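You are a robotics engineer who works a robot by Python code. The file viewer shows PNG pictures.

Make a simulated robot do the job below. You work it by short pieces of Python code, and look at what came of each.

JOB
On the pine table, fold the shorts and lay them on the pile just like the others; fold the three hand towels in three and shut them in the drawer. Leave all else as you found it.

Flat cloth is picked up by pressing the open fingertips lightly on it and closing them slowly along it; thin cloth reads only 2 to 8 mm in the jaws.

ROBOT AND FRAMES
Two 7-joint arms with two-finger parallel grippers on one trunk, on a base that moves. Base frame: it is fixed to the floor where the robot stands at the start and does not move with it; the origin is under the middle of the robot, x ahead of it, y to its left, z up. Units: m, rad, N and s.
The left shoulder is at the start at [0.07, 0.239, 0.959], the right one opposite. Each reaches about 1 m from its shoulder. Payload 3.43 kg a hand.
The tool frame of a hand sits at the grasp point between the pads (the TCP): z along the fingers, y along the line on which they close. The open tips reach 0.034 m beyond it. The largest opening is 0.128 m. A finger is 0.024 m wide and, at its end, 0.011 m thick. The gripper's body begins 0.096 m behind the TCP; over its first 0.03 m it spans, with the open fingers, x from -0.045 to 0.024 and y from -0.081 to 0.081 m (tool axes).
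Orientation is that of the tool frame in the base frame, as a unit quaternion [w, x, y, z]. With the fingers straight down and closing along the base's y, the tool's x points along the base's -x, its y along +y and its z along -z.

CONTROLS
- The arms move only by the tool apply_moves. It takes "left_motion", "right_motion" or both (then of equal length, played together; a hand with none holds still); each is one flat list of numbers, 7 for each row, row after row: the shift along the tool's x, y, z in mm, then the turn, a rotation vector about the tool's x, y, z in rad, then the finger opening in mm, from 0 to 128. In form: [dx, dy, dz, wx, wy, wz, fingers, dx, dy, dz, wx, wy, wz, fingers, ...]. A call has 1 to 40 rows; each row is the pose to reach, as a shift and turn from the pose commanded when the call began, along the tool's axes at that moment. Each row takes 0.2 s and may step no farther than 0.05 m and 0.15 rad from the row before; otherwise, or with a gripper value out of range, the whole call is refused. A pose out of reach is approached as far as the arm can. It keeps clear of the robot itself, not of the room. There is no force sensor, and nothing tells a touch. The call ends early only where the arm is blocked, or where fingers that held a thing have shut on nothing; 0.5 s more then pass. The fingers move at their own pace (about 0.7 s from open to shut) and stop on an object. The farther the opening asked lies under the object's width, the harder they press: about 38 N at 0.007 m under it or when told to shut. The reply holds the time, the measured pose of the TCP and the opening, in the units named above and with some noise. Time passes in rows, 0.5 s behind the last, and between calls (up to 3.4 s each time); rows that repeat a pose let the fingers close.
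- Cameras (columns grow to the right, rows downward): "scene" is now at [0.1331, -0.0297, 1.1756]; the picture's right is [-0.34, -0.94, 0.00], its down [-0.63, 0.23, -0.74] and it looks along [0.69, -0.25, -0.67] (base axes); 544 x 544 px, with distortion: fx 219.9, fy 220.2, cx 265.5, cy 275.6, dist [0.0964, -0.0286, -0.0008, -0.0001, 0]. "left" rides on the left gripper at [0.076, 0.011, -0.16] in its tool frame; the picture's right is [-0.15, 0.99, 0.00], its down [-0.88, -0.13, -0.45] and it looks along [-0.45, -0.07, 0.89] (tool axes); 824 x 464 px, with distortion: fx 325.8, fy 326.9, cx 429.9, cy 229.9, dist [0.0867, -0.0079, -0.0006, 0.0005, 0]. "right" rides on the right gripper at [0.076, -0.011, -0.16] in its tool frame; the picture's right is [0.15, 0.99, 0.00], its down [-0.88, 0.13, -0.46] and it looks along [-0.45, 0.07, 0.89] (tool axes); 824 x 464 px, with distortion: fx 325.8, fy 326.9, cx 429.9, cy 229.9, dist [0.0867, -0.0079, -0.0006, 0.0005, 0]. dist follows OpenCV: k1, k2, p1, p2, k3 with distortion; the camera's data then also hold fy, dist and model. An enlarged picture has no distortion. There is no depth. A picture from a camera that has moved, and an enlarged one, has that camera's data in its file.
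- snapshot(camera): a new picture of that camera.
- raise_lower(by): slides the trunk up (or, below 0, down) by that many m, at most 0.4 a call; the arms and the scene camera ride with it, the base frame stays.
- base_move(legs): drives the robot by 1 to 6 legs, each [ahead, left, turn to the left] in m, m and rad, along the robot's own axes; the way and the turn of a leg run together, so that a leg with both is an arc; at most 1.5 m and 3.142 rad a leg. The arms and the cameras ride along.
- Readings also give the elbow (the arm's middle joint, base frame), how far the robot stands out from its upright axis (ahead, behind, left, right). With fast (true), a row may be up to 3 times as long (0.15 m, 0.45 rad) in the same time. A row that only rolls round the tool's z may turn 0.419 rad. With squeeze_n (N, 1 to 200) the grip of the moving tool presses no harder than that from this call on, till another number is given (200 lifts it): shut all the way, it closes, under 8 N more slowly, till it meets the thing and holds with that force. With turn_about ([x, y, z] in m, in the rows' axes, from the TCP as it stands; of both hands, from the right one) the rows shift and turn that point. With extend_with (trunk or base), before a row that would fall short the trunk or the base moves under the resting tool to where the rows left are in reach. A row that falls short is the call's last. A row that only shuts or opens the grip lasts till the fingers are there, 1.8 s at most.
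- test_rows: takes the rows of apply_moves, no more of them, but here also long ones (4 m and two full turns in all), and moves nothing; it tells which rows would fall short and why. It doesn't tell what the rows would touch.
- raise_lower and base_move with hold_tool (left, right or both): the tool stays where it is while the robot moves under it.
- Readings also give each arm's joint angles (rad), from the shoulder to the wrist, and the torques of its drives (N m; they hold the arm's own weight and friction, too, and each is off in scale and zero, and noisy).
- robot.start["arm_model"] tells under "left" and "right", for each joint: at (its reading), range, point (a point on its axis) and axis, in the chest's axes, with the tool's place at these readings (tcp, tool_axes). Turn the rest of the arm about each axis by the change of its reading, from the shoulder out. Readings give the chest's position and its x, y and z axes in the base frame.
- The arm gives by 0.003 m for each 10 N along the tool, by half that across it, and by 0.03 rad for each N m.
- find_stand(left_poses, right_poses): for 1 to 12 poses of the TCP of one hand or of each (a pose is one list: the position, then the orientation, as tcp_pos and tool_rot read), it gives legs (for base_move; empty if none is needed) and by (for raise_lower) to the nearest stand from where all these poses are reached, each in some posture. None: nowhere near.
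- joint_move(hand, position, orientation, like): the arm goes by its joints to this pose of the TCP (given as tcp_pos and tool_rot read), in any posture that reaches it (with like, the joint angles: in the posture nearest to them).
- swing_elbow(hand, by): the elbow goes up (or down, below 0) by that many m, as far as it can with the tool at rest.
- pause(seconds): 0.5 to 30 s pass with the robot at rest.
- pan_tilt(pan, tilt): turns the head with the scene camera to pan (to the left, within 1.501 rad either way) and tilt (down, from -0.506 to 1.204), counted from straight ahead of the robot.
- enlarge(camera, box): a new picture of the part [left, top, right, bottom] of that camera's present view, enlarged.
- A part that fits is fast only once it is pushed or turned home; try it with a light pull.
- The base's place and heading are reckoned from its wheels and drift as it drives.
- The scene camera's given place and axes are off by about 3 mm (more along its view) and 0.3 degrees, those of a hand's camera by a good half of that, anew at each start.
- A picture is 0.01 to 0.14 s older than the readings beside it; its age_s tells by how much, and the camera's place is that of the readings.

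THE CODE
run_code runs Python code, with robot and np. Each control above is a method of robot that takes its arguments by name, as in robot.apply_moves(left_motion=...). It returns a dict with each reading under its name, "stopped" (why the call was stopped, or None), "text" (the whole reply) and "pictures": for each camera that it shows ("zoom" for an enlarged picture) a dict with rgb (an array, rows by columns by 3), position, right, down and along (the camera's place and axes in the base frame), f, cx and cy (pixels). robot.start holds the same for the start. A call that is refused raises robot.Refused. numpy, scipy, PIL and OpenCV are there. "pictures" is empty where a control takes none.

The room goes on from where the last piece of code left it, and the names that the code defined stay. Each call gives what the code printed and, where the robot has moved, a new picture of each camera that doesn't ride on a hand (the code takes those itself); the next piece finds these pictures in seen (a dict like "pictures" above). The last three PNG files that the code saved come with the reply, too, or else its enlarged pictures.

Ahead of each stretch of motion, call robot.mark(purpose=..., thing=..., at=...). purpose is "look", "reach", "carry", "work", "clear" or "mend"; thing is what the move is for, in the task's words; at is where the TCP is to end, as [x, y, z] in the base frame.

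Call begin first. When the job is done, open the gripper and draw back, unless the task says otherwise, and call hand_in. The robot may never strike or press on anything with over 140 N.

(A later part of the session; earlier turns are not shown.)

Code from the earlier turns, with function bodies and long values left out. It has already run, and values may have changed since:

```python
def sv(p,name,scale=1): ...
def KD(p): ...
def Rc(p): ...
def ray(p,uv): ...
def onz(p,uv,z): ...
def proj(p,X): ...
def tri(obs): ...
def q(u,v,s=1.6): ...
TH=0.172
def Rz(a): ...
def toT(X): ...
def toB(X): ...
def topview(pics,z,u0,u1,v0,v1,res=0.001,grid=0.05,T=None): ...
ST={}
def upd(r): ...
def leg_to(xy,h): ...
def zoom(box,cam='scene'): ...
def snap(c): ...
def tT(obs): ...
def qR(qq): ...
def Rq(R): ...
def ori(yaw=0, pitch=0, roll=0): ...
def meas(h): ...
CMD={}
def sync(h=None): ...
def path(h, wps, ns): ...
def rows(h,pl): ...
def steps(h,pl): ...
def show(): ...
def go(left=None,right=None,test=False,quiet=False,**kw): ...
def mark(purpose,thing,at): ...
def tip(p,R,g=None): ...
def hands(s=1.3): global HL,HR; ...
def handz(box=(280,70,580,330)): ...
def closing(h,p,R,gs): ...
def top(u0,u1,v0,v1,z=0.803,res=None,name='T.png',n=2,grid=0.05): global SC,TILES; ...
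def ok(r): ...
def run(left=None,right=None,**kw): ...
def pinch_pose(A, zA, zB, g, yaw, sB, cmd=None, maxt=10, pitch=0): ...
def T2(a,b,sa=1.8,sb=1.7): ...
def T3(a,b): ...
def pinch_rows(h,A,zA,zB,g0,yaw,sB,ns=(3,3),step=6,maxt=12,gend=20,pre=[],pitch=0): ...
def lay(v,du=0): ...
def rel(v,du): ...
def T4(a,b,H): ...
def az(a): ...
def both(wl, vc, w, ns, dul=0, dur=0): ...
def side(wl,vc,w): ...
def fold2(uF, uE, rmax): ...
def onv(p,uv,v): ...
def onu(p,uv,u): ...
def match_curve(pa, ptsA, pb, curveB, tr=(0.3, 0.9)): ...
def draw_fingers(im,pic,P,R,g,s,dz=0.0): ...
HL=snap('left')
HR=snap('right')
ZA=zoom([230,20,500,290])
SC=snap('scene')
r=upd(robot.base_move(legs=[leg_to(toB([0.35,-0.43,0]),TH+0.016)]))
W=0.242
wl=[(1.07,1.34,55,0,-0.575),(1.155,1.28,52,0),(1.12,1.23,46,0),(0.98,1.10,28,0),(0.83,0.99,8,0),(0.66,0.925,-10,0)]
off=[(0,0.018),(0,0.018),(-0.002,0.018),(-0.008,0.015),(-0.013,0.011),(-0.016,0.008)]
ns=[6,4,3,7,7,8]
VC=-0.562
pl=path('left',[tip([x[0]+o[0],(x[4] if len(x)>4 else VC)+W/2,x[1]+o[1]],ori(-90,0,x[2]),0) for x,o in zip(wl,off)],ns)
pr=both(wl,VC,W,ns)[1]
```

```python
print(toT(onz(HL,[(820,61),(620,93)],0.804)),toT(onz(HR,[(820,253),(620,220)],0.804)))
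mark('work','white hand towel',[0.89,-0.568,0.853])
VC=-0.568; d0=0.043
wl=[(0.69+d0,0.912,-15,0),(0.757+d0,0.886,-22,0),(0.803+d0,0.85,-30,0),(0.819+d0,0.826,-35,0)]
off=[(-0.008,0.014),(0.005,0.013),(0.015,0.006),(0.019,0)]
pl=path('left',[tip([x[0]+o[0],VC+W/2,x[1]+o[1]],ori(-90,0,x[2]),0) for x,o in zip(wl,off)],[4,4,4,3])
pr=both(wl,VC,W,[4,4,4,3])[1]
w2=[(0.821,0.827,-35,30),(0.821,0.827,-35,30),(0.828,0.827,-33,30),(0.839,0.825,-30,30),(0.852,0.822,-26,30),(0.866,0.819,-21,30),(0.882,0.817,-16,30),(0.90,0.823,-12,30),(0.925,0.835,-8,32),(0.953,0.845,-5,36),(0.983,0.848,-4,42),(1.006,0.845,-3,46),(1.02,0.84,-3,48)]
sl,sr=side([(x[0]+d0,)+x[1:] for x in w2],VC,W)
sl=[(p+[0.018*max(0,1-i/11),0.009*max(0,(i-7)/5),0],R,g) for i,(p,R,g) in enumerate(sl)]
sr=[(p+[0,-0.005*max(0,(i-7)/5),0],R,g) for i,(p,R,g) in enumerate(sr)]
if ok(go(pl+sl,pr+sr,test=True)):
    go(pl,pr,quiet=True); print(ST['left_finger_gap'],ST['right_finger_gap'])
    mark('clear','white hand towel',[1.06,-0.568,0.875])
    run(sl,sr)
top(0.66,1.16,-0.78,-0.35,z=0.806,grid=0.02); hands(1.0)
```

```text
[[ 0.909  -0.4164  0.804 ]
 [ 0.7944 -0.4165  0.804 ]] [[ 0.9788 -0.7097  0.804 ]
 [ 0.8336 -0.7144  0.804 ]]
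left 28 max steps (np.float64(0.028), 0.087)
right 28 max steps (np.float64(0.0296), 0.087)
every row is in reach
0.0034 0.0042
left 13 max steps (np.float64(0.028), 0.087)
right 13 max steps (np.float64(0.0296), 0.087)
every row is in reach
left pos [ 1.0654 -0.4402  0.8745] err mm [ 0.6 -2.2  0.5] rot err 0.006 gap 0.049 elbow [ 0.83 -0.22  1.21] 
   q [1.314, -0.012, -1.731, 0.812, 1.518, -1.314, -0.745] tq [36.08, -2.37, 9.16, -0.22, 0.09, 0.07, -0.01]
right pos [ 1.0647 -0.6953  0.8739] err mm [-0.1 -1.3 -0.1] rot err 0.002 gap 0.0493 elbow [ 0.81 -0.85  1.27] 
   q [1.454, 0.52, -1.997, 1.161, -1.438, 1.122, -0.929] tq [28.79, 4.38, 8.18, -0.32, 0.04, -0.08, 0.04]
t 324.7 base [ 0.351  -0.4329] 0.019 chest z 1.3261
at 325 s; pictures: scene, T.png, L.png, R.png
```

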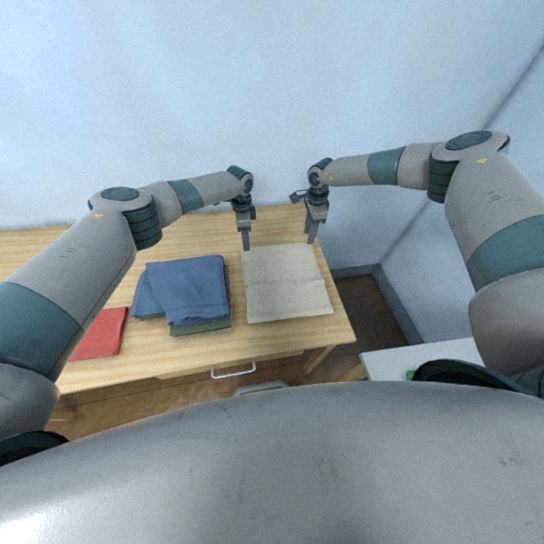

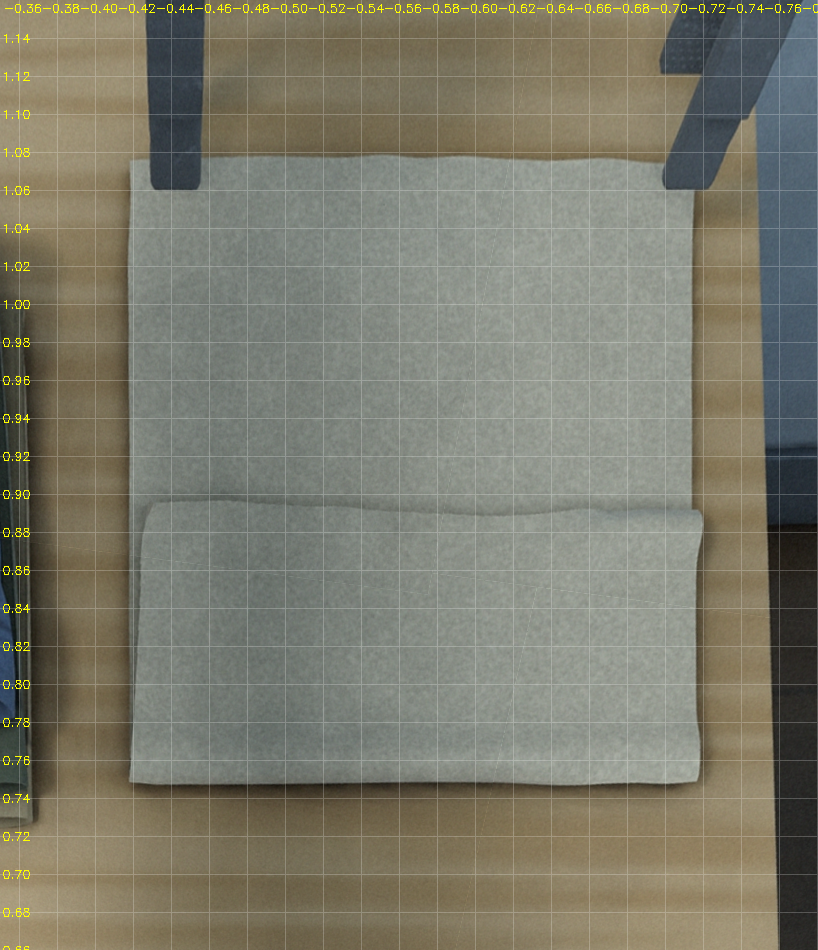

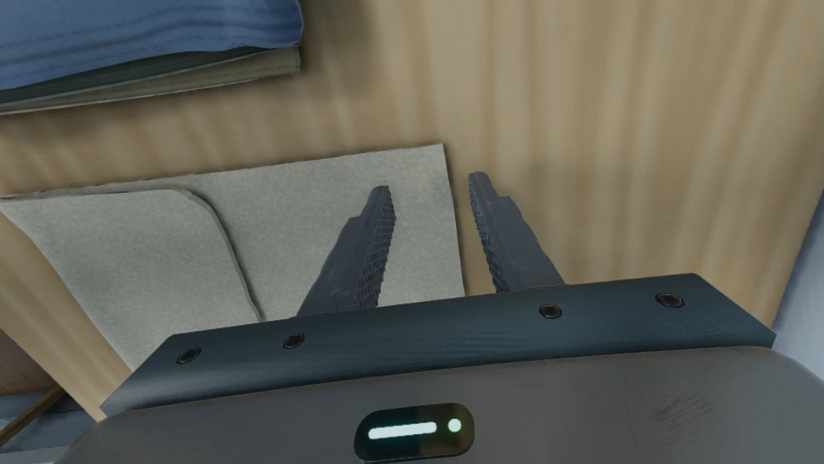

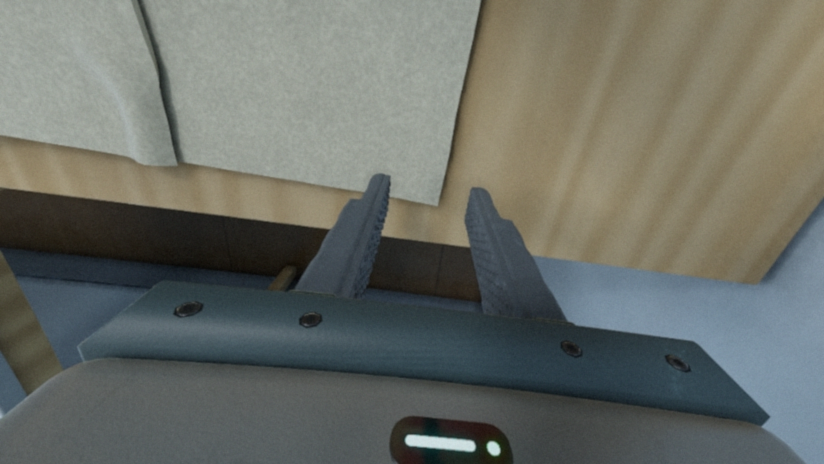

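```python
cl=toT(onz(HL,[(442,143)],0.804))[0]; cr=toT(onz(HR,[(437,206)],0.804))[0]; print(cl,cr)
mark('reach','white hand towel',[1.046,-0.566,0.836])
AL=(cl[0]-0.035,cl[1]-0.02); AR=(cr[0]-0.035,cr[1]+0.02)
pl=pinch_rows('left',AL,0.8015,0.7995,48,-90,1,ns=(1,3),gend=16,step=5,maxt=6)
pr=pinch_rows('right',AR,0.8015,0.7995,48,-90,1,ns=(1,3),gend=16,step=5,maxt=6)
if run(pl,pr,quiet=True) is not None:
  print(ST['left_finger_gap'],ST['right_finger_gap'])
  if min(ST['left_finger_gap'],ST['right_finger_gap'])>0.003:
    VC=(AL[1]+AR[1])/2; W=AL[1]-AR[1]
    mark('work','white hand towel',[0.762,VC,0.86])
    a,b=fold2(0.909,0.744,34)
    pl,pr=both(a,VC,W,[3]*6); sl,sr=side(b,VC,W)
    if ok(go(pl+sl,pr+sr,test=True)):
        go(pl,pr,quiet=True); print(ST['left_finger_gap'],ST['right_finger_gap'])
        mark('clear','white hand towel',[0.73,VC,0.924])
        run(sl,sr)
top(0.62,1.05,-0.78,-0.35,z=0.812,grid=0.02); hands(1.0)
```

```text
[ 1.0748 -0.4154  0.804 ] [ 1.0688 -0.7145  0.804 ]
left 13 max steps (np.float64(0.0197), 0.018)
right 13 max steps (np.float64(0.0203), 0.018)
every row is in reach
0.0064 0.0073
left 28 max steps (np.float64(0.0336), 0.107)
right 28 max steps (np.float64(0.0336), 0.107)
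right hand would fall short: row 15, 16, 17, 18, 19, 20, 21 (row 15: joint 5 at its end (1 is at the shoulder); short by 0.011 m and 0.035 rad; another posture of the arm reaches the last pose; with extend_with the robot looks for a place from which the rows are in reach)
at 327 s; pictures: scene, T.png, L.png, R.png
```

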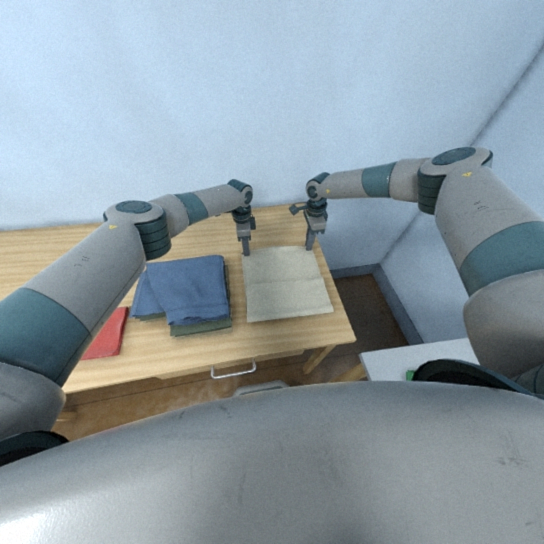

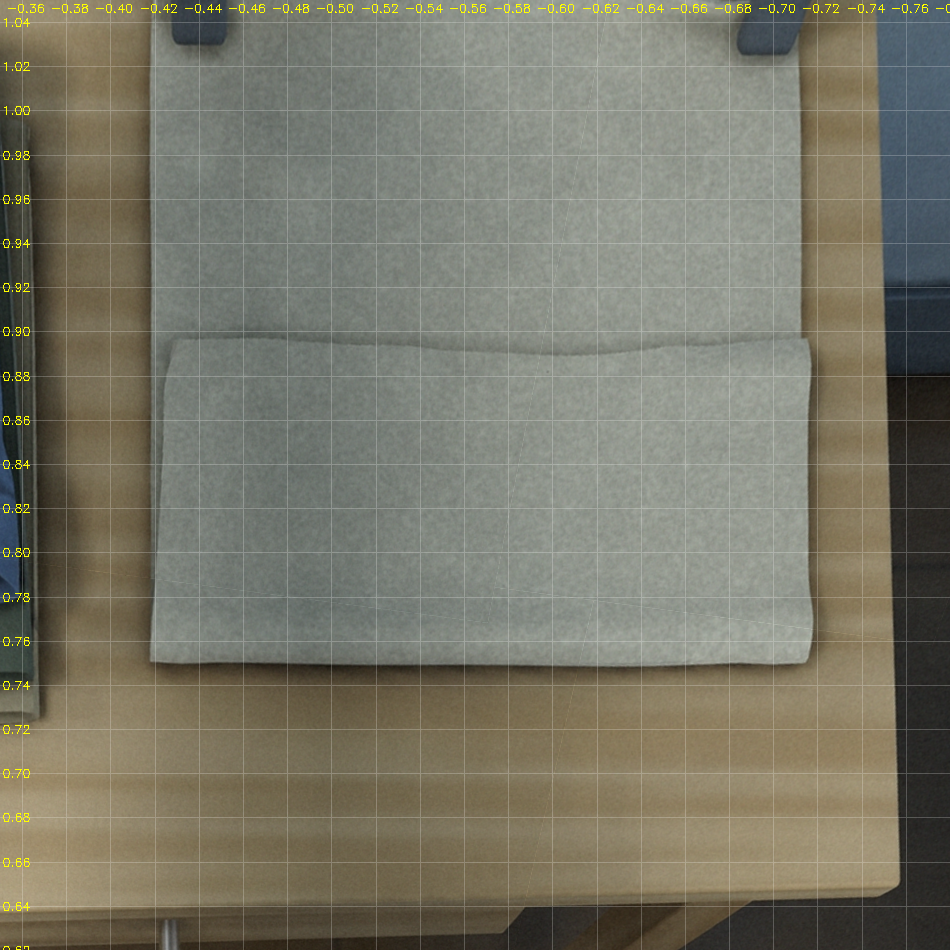

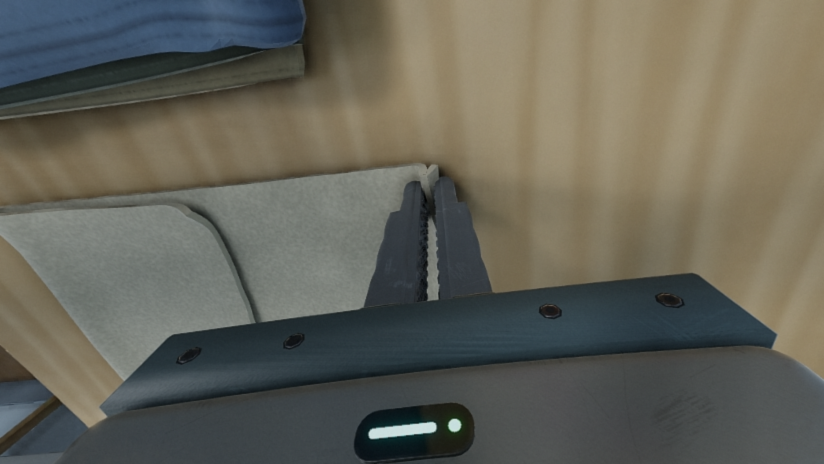

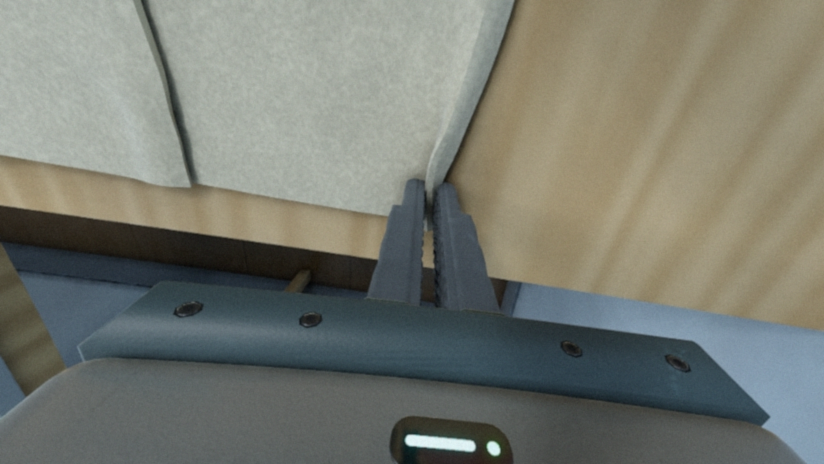

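```python
for rm in (26,20,14):
    a,b=fold2(0.909,0.744,rm)
    pl,pr=both(a,VC,W,[3]*6); sl,sr=side(b,VC,W)
    print(rm,a,b)
    r=go(pl+sl,pr+sr,test=True)
    print(ok(r))
```

```text
26 [(1.0195, 0.85, -2, 0), (0.9636, 0.9, 5.2, 0), (0.9012, 0.915, 11.700000000000001, 0), (0.8336, 0.89, 18.2, 0), (0.793, 0.855, 23.400000000000002, 0), (0.779, 0.832, 26, 0)] [(0.779, 0.832, 26, 24), (0.779, 0.832, 26, 24), (0.771, 0.832, 22.88, 24), (0.761, 0.831, 18.72, 24), (0.749, 0.829, 14.3, 24), (0.735, 0.827, 9.88, 24), (0.721, 0.826, 5.2, 24), (0.7130000000000001, 0.835, 1.3, 26), (0.7150000000000001, 0.86, -2, 30), (0.729, 0.89, -4, 34)]
left 28 max steps (np.float64(0.0336), 0.082)
right 28 max steps (np.float64(0.0336), 0.082)
every row is in reach
True
20 [(1.0195, 0.85, -2, 0), (0.9636, 0.9, 4.0, 0), (0.9012, 0.915, 9.0, 0), (0.8336, 0.89, 14.0, 0), (0.793, 0.855, 18.0, 0), (0.779, 0.832, 20, 0)] [(0.779, 0.832, 20, 24), (0.779, 0.832, 20, 24), (0.771, 0.832, 17.6, 24), (0.761, 0.831, 14.399999999999999, 24), (0.749, 0.829, 11.0, 24), (0.735, 0.827, 7.6, 24), (0.721, 0.826, 4.0, 24), (0.7130000000000001, 0.835, 1.0, 26), (0.7150000000000001, 0.86, -2, 30), (0.729, 0.89, -4, 34)]
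left 28 max steps (np.float64(0.0336), 0.063)
right 28 max steps (np.float64(0.0336), 0.063)
every row is in reach
True
14 [(1.0195, 0.85, -2, 0), (0.9636, 0.9, 2.8000000000000003, 0), (0.9012, 0.915, 6.3, 0), (0.8336, 0.89, 9.799999999999999, 0), (0.793, 0.855, 12.6, 0), (0.779, 0.832, 14, 0)] [(0.779, 0.832, 14, 24), (0.779, 0.832, 14, 24), (0.771, 0.832, 12.32, 24), (0.761, 0.831, 10.08, 24), (0.749, 0.829, 7.700000000000001, 24), (0.735, 0.827, 5.32, 24), (0.721, 0.826, 2.8000000000000003, 24), (0.7130000000000001, 0.835, 0.7000000000000001, 26), (0.7150000000000001, 0.86, -2, 30), (0.729, 0.89, -4, 34)]
left 28 max steps (np.float64(0.0336), 0.047)
right 28 max steps (np.float64(0.0336), 0.047)
every row is in reach
True
at 327 s; pictures: scene
```

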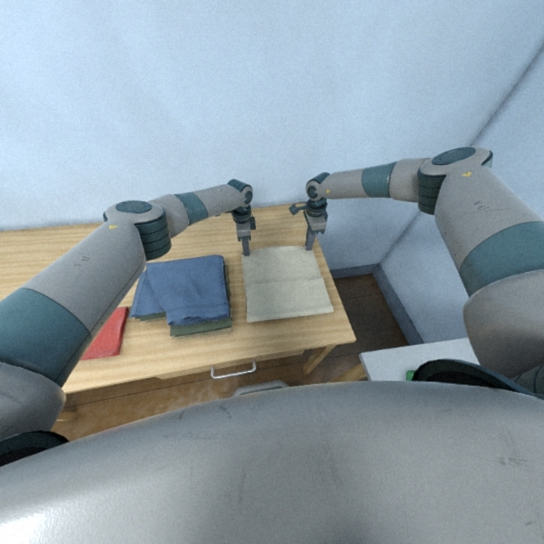

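```python
a,b=fold2(0.909,0.744,26)
pl,pr=both(a,VC,W,[3]*6); sl,sr=side(b,VC,W)
mark('work','white hand towel',[0.779,VC,0.866])
r=go(pl,pr)
if not r['stopped']:
    mark('clear','white hand towel',[0.729,VC,0.924])
    r=run(sl,sr)
top(0.6,1.15,-0.8,-0.0)
```

```text
left pos [ 0.7638 -0.4371  0.8633] err mm [-0.3 -1.6  0.7] rot err 0.003 gap 0.0062 elbow [ 0.82 -0.15  1.17] 
   q [1.244, 0.14, -2.086, 2.175, 0.599, -1.599, 0.642] tq [24.72, -3.31, 9.87, 2.56, -0.09, -0.03, -0.09]
right pos [ 0.7641 -0.6964  0.8622] err mm [-0.  -1.9 -0.4] rot err 0.004 gap 0.0059 elbow [ 0.62 -1.02  1.16] 
   q [0.881, 1.033, -1.742, 2.426, -2.861, 1.375, 0.049] tq [12.75, 11.91, 5.76, 6.45, -0.54, -0.08, 0.08]
t 332.2 base [ 0.351  -0.4329] 0.019 chest z 1.3259
left 10 max steps (np.float64(0.0336), 0.082)
right 10 max steps (np.float64(0.0336), 0.082)
every row is in reach
left pos [ 0.7309 -0.4382  0.924 ] err mm [-0.5 -2.7  0.1] rot err 0.005 gap 0.0342 elbow [ 0.83 -0.12  1.23] 
   q [1.347, 0.236, -1.845, 2.119, 1.276, -1.393, 0.337] tq [26.95, -1.71, 11.49, 1.3, 0.18, 0.17, -0.04]
right pos [ 0.7307 -0.6965  0.9234] err mm [-0.7 -2.1 -0.5] rot err 0.005 gap 0.0339 elbow [ 0.66 -1.02  1.22] 
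   q [1.143, 1.028, -1.644, 2.375, -1.979, 1.442, -0.173] tq [15.89, 8.71, 7.67, 4.44, 0.17, -0.05, 0.0]
t 335.2 base [ 0.351  -0.4329] 0.019 chest z 1.3268
at 335 s; pictures: scene, T.png
```

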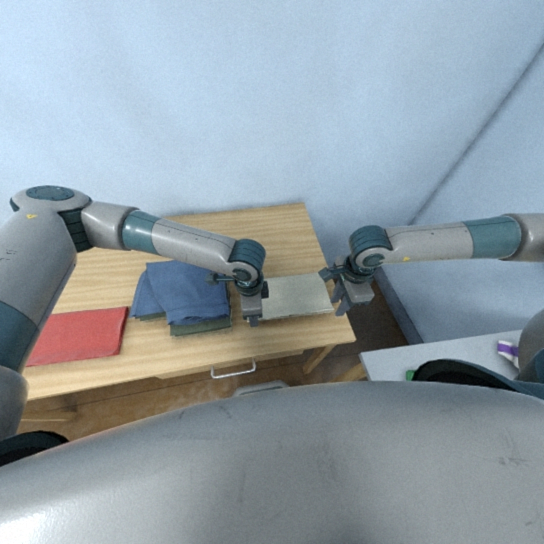

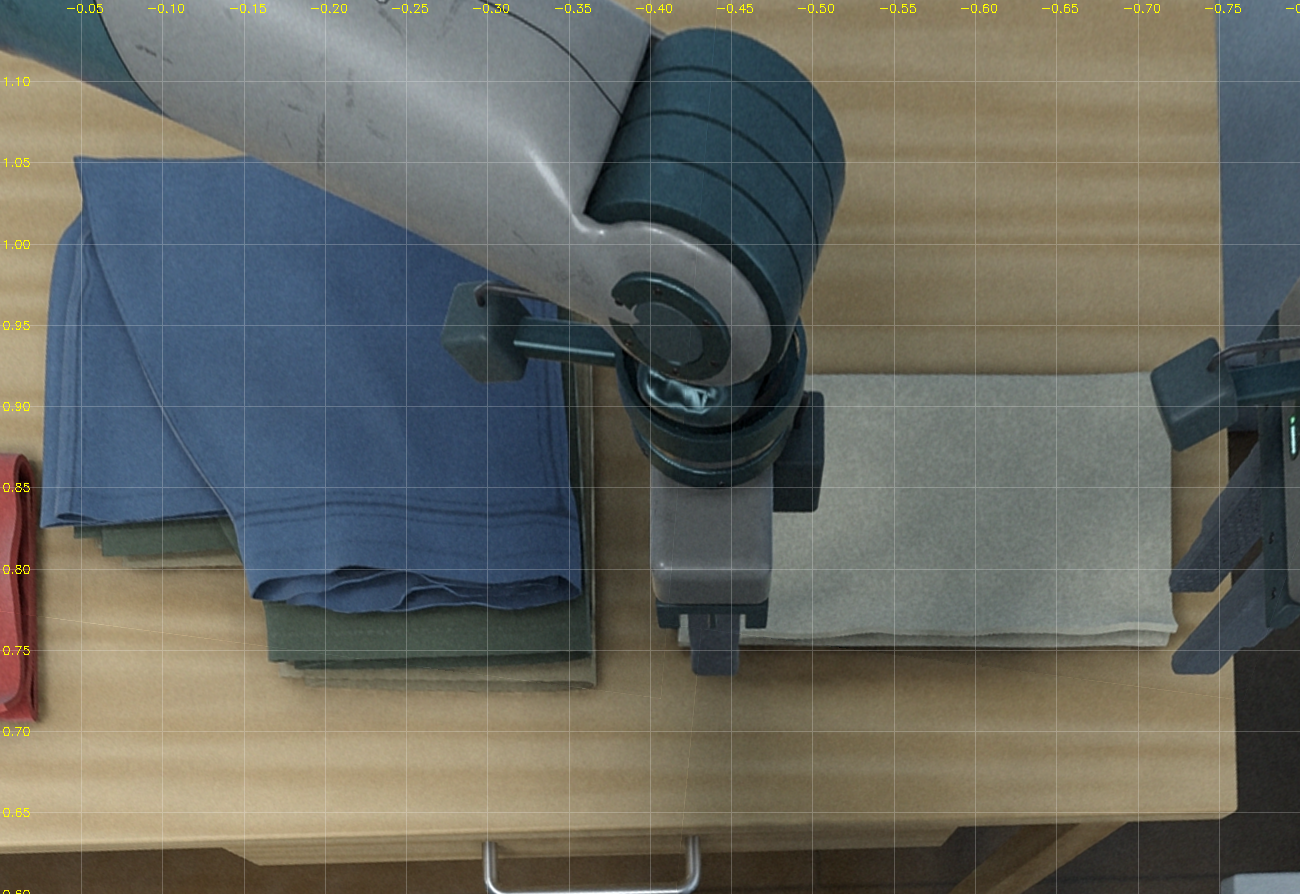

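```python
hands()
SC=snap('scene')
Z1=zoom([140,335,320,400]); sv(Z1,'Z.png',1.5)
print(Z1['rgb'].shape)
```

```text
(544, 544, 3)
at 335 s; pictures: L.png, R.png, Z.png
```

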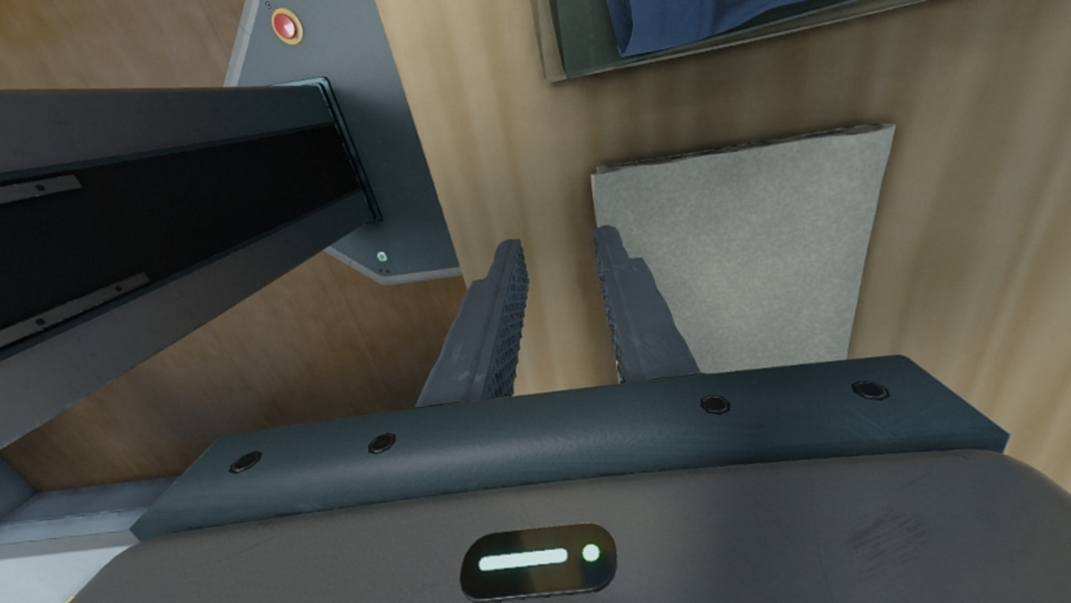

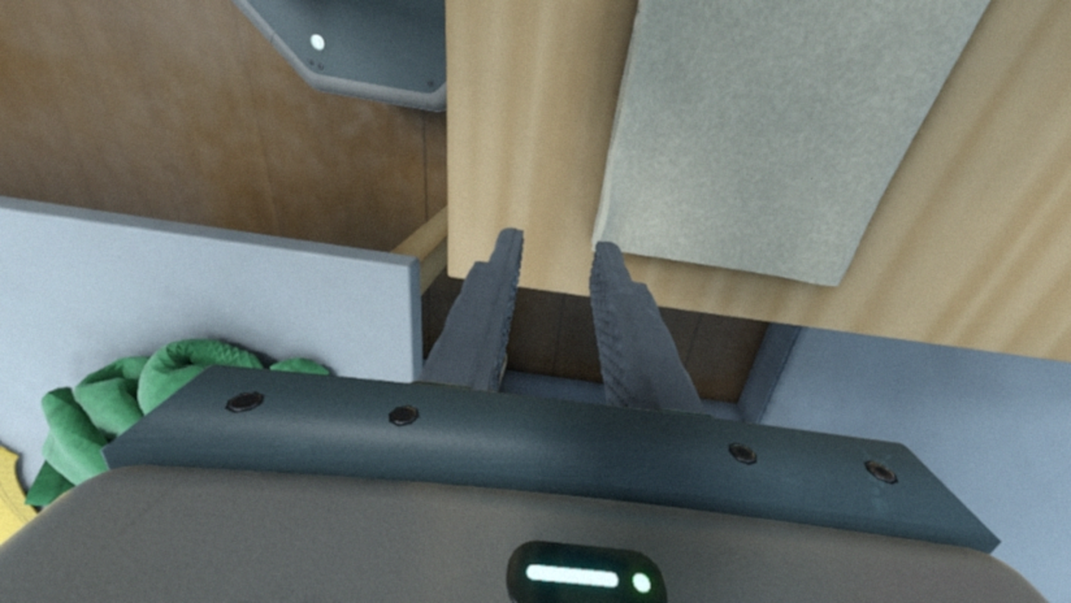

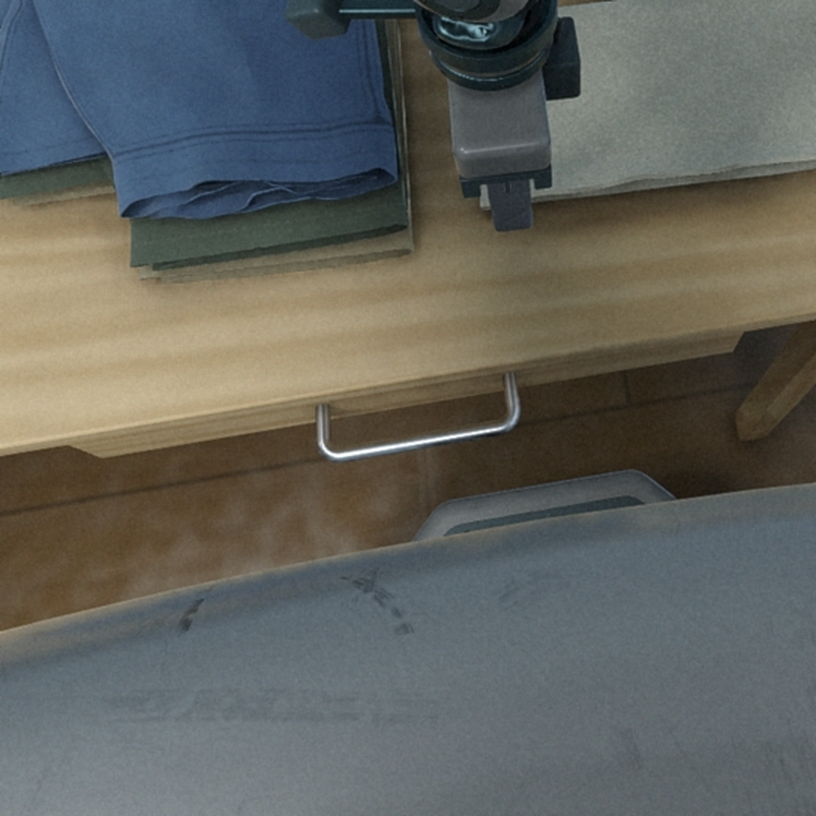

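```python
mark('reach','drawer handle',[0.511,-0.442,0.924])
r=upd(robot.base_move(legs=[[-0.22,0,0]])); print(r['stopped']); sync(); show()
hands()
SC=snap('scene')
px=proj(SC,toB([[0.62,-0.08,0.72],[0.62,-0.62,0.72],[0.7,-0.35,0.8],[0.55,-0.35,0.68]])); print(px)
lo=px.min(0)-8;hi=px.max(0)+8
Z2=zoom([lo[0],lo[1],hi[0],hi[1]]); sv(Z2,'Z.png',1.5)
```

```text
None
left pos [ 0.5105 -0.4442  0.9236] err mm [0. 0. 0.] rot err 0.000 gap 0.0342 elbow [ 0.61 -0.12  1.23] 
   q [1.347, 0.236, -1.845, 2.117, 1.276, -1.393, 0.337] tq [26.61, -1.46, 11.0, 2.03, 0.19, 0.07, -0.02]
right pos [ 0.5095 -0.7023  0.9231] err mm [0. 0. 0.] rot err 0.000 gap 0.0339 elbow [ 0.44 -1.02  1.22] 
   q [1.143, 1.026, -1.644, 2.375, -1.979, 1.443, -0.173] tq [15.89, 9.2, 7.71, 5.1, 0.02, -0.02, 0.08]
t 337.7 base [ 0.1318 -0.4417] 0.018 chest z 1.3268
[[155.0166 320.5964]
 [295.6768 302.616 ]
 [224.0981 283.1169]
 [230.0953 331.9115]]
at 338 s; pictures: scene, L.png, R.png, Z.png
```

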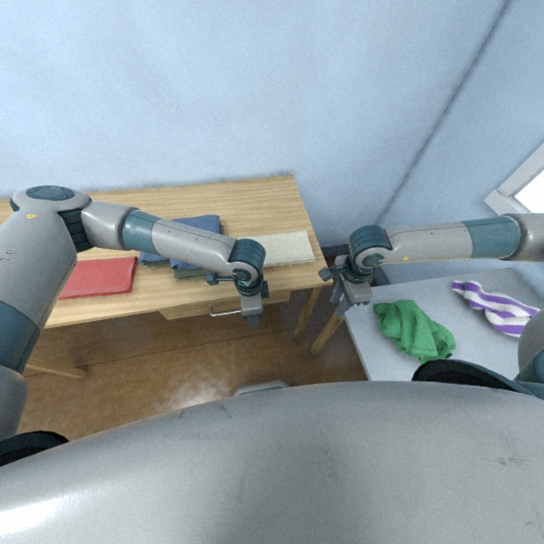

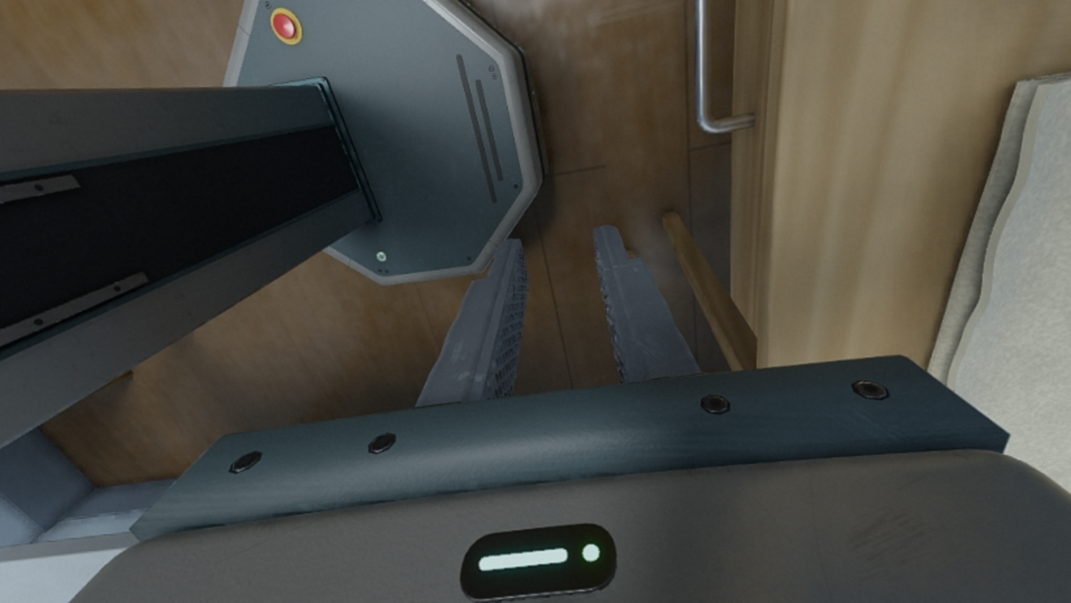

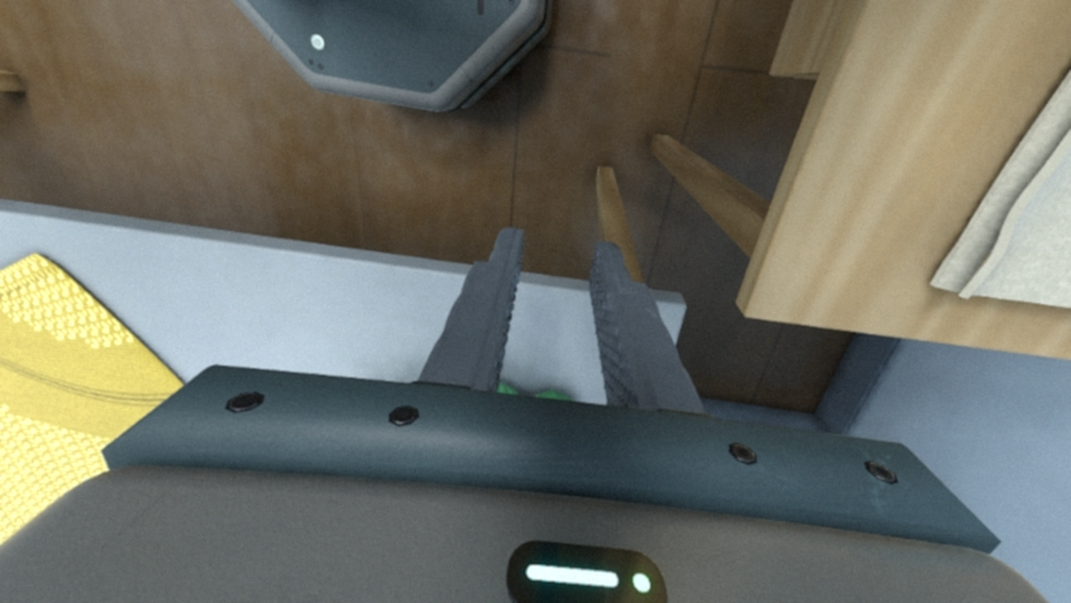

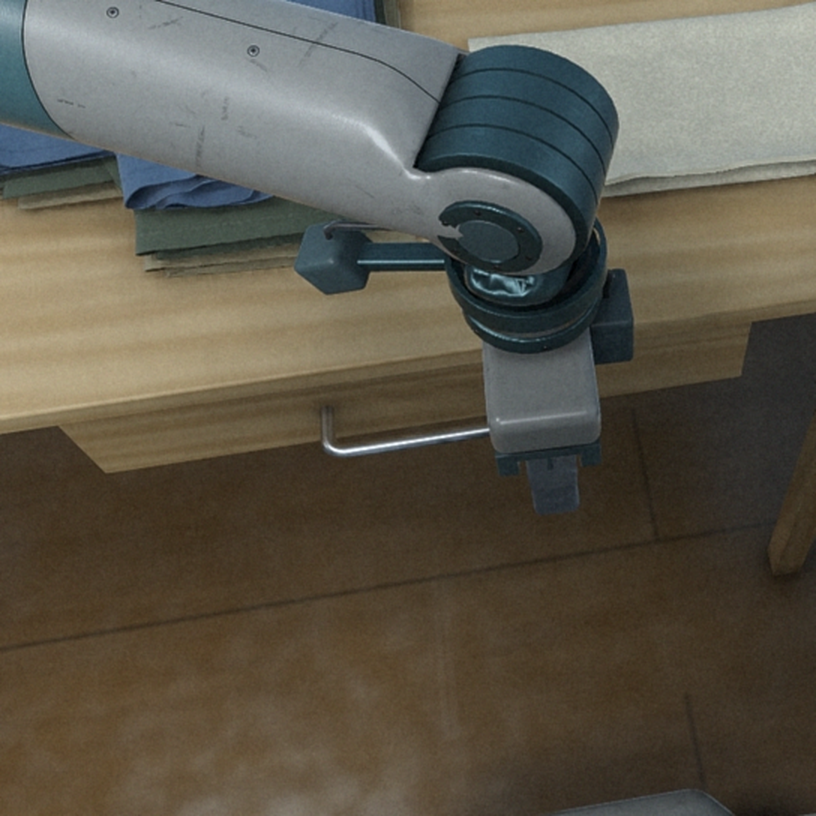

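```python
A=lambda x,y,s:[x/s,y/s]
print('L bend',tT([(Z1,A(334,456,1.5)),(Z2,A(335,451,1.5))]))
print('R bend',tT([(Z1,A(511,426,1.5)),(HL,A(707,126,1.3))]))
print('BL',tT([(Z1,A(103,457,1.5)),(Z2,A(107,472,1.5))]))
print('BR',tT([(Z1,A(733,351,1.5)),(Z2,A(742,376,1.5))]))
print('BR',tT([(Z2,A(742,376,1.5)),(HR,A(771,75,1.3)),(HL,A(731,297,1.3))]))
for z in (0.70,0.71,0.72,0.73):
    print(z,'barZ2',toT(onz(Z2,[A(360,450,1.5),A(480,433,1.5)],z)).round(4).tolist(),'barHL',toT(onz(HL,[A(701,10,1.3),A(703,100,1.3)],z)).round(4).tolist(),'root',toT(onz(HL,[A(755,120,1.3)],z)).round(4).tolist(),toT(onz(Z2,[A(327,408,1.5)],z)).round(4).tolist())
print('edge',toT(onz(HL,[A(787,10,1.3),A(770,300,1.3)],0.8)),toT(onz(Z2,[A(10,417,1.5),A(800,302,1.5)],0.8)))
ZL=zoom([480,0,640,140],'left'); sv(ZL,'Z.png',1.3)
```

```text
L bend (array([ 0.6137, -0.2903,  0.7144]), [0.0016, 0.0016])
R bend (array([ 0.6191, -0.4214,  0.7039]), [0.0002, 0.0002])
BL (array([ 0.6472, -0.0998,  0.6523]), [0.0006, 0.0006])
BR (array([ 0.6602, -0.6068,  0.6578]), [0.0001, 0.0001])
BR (array([ 0.6559, -0.6033,  0.6622]), [0.0033, 0.002, 0.0016])
0.7 barZ2 [[0.6184, -0.3043, 0.7], [0.6202, -0.3943, 0.7]] barHL [[0.6137, -0.3452, 0.7], [0.6166, -0.4026, 0.7]] root [[0.6562, -0.4237, 0.7]] [[0.6562, -0.2799, 0.7]]
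0.71 barZ2 [[0.6141, -0.3061, 0.71], [0.6157, -0.395, 0.71]] barHL [[0.6116, -0.3458, 0.71], [0.6145, -0.4017, 0.71]] root [[0.653, -0.4222, 0.71]] [[0.6513, -0.282, 0.71]]
0.72 barZ2 [[0.6097, -0.3079, 0.72], [0.6113, -0.3957, 0.72]] barHL [[0.6095, -0.3465, 0.72], [0.6123, -0.4009, 0.72]] root [[0.6498, -0.4208, 0.72]] [[0.6465, -0.2841, 0.72]]
0.73 barZ2 [[0.6053, -0.3097, 0.73], [0.6069, -0.3963, 0.73]] barHL [[0.6074, -0.3471, 0.73], [0.6101, -0.4, 0.73]] root [[0.6466, -0.4194, 0.73]] [[0.6416, -0.2861, 0.73]]
edge [[ 0.6353 -0.3596  0.8   ]
 [ 0.6417 -0.5307  0.8   ]] [[ 0.6293 -0.0906  0.8   ]
 [ 0.6455 -0.6328  0.8   ]]
at 338 s; pictures: Z.png
```

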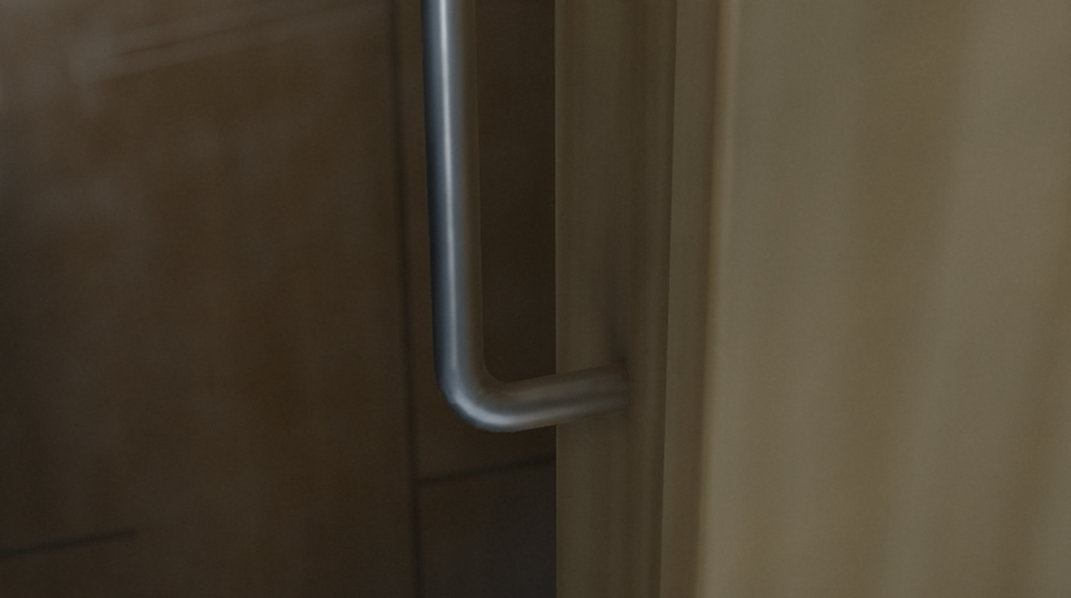

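```python
DA=0.027
ND=np.array([np.cos(DA),np.sin(DA),0]); TD=np.array([-np.sin(DA),np.cos(DA),0])
BAR=np.array([0.611,-0.353,0.714]); YD=-90+np.degrees(DA)
def hb(pull,roll,g,back=0,deep=0.021):
    R=ori(YD,0,roll)
    return tip(BAR-pull*ND+R.apply([0,0,deep-back]),R,g)
pl=path('left',[hb(0,24,30,0.115),hb(0,27,30,0.055),hb(0,27,30)],[5,3,4])
save=CMD['left']; CMD['left']=pl[-1]
pp=path('left',[hb(0.15,27,0),hb(0.30,20,0)],[6,6]); CMD['left']=save
r=go(pl+pp,None,test=True)
```

```text
left 24 max steps (np.float64(0.0352), 0.098)
every row is in reach
at 338 s; pictures: scene
```

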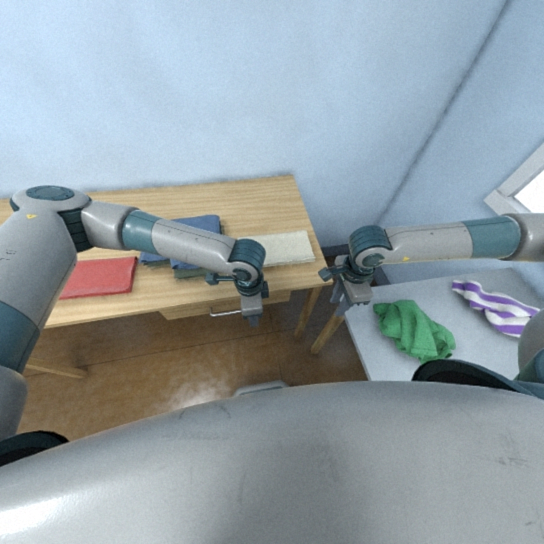

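```python
mark('reach','drawer handle',hb(0,27,30)[0])
pl=path('left',[hb(0,24,30,0.115),hb(0,27,30,0.04)],[5,4])
r=go(pl)
HL0=HL
hands()
ZL=zoom([300,60,620,300],'left'); sv(ZL,'Z.png',1.3)
print(proj(ZL,toB([BAR,BAR+TD*0.04,BAR-TD*0.04,BAR+0.04*ND]))*1.3)
```

```text
left pos [ 0.5867 -0.3532  0.7612] err mm [-0.2  0.4 -0. ] rot err 0.003 gap 0.0311 elbow [ 0.56 -0.07  1.13] 
   q [1.117, 0.36, -2.166, 1.991, 0.354, -1.356, 0.522] tq [24.03, -0.44, 8.76, 3.28, -0.11, 0.01, -0.1]
right pos [ 0.509  -0.7024  0.9234] err mm [-0.5 -0.1  0.3] rot err 0.002 gap 0.0339 elbow [ 0.44 -1.02  1.22] 
   q [1.143, 1.028, -1.644, 2.374, -1.979, 1.442, -0.173] tq [15.22, 8.43, 7.3, 4.49, 0.07, -0.17, 0.02]
t 340.2 base [ 0.1318 -0.4417] 0.018 chest z 1.3269
[[461.3271 315.229 ]
 [437.811  164.1196]
 [481.322  443.7114]
 [584.4094 276.3222]]
at 340 s; pictures: scene, L.png, R.png, Z.png
```

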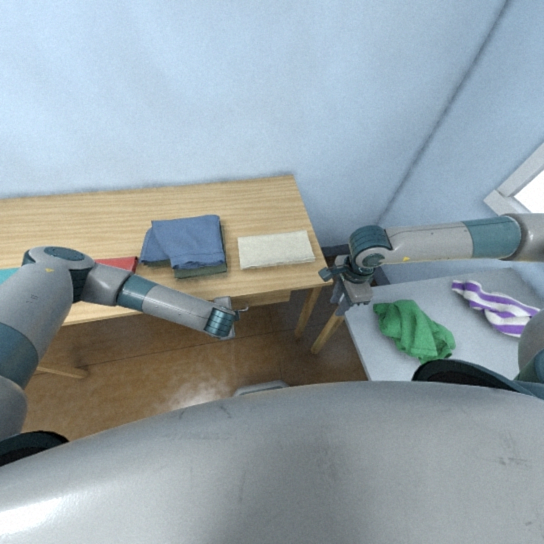

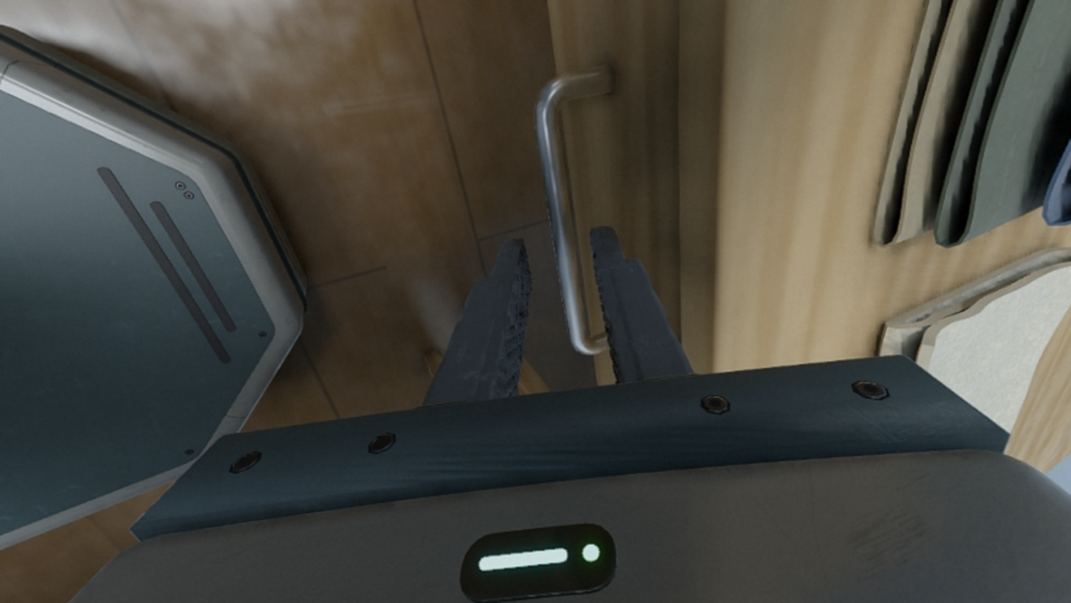

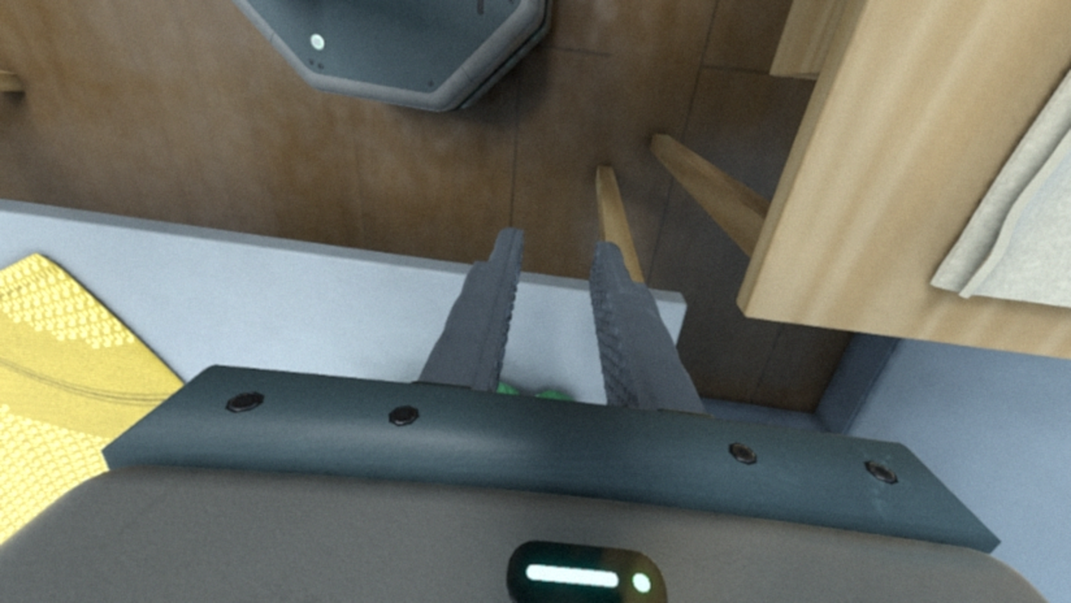

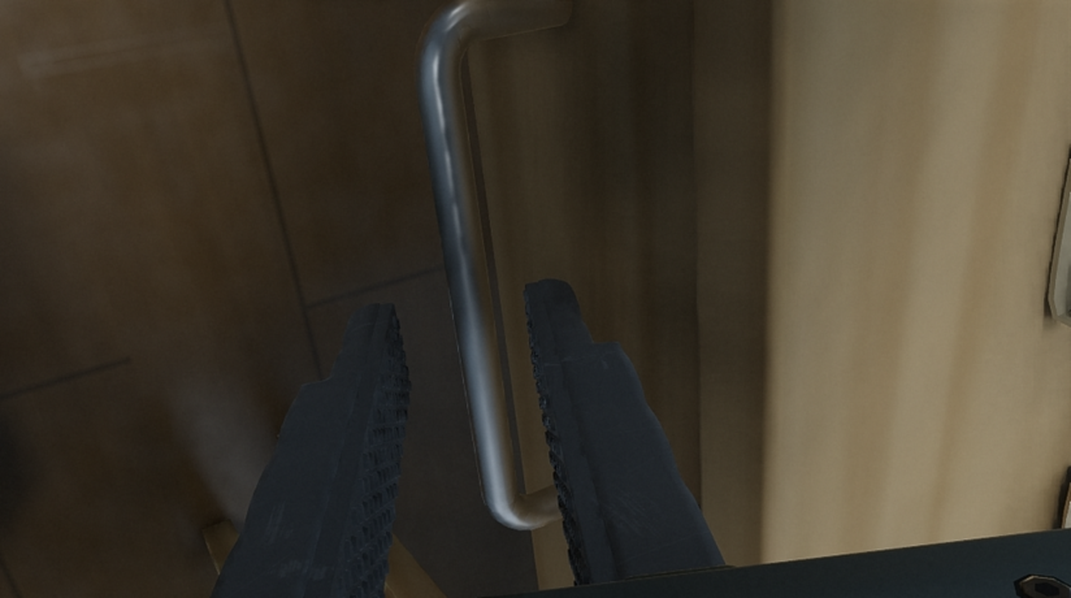

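```python
print(tT([(ZL,A(505,510,1.3)),(HL0,A(707,126,1.3))]))
BAR=BAR+np.array([0.0027,0,0.0012])
pl=path('left',[hb(0,27,30)],[3])+[hb(0,27,0)]
r=go(pl)
if not r['stopped'] and 0.005<ST['left_finger_gap']<0.016:
    mark('work','drawer',hb(0.18,25,0)[0])
    pl=path('left',[hb(0.012,27,0),hb(0.165,25,0),hb(0.18,25,0)],[2,8,2])
    r=go(pl)
hands()
top(0.3,1.0,-0.8,0.0,z=0.68)
```

```text
(array([ 0.618 , -0.4202,  0.7113]), [0.0005, 0.0005])
left pos [ 0.6075 -0.353   0.7271] err mm [-0.3  0.2  0.3] rot err 0.005 gap 0.0106 elbow [ 0.55 -0.07  1.12] 
   q [1.082, 0.346, -2.161, 1.861, 0.346, -1.262, 0.489] tq [23.7, -0.06, 9.05, 2.84, -0.3, 0.08, -0.2]
right pos [ 0.509  -0.7022  0.9235] err mm [-0.5  0.1  0.4] rot err 0.002 gap 0.0339 elbow [ 0.44 -1.02  1.22] 
   q [1.143, 1.028, -1.644, 2.374, -1.979, 1.442, -0.173] tq [15.71, 9.1, 7.4, 4.24, 0.11, -0.16, 0.01]
t 341.6 base [ 0.1318 -0.4417] 0.018 chest z 1.3269
left pos [ 0.4367 -0.3582  0.7273] err mm [ 8.5 -0.2  0.3] rot err 0.024 gap 0.0106 elbow [ 0.49 -0.08  1.03] 
   q [0.827, 0.337, -2.203, 2.114, 0.108, -1.639, 0.62] tq [5.35, -3.67, -0.1, 9.65, 2.06, 1.59, -0.26]
right pos [ 0.5096 -0.7023  0.9231] err mm [ 0.1 -0.   0. ] rot err 0.000 gap 0.0339 elbow [ 0.44 -1.02  1.22] 
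   q [1.143, 1.028, -1.646, 2.375, -1.981, 1.442, -0.173] tq [15.47, 8.62, 7.49, 4.33, 0.09, -0.16, -0.01]
t 344.5 base [ 0.1318 -0.4417] 0.018 chest z 1.3276
at 345 s; pictures: scene, L.png, R.png, T.png
```

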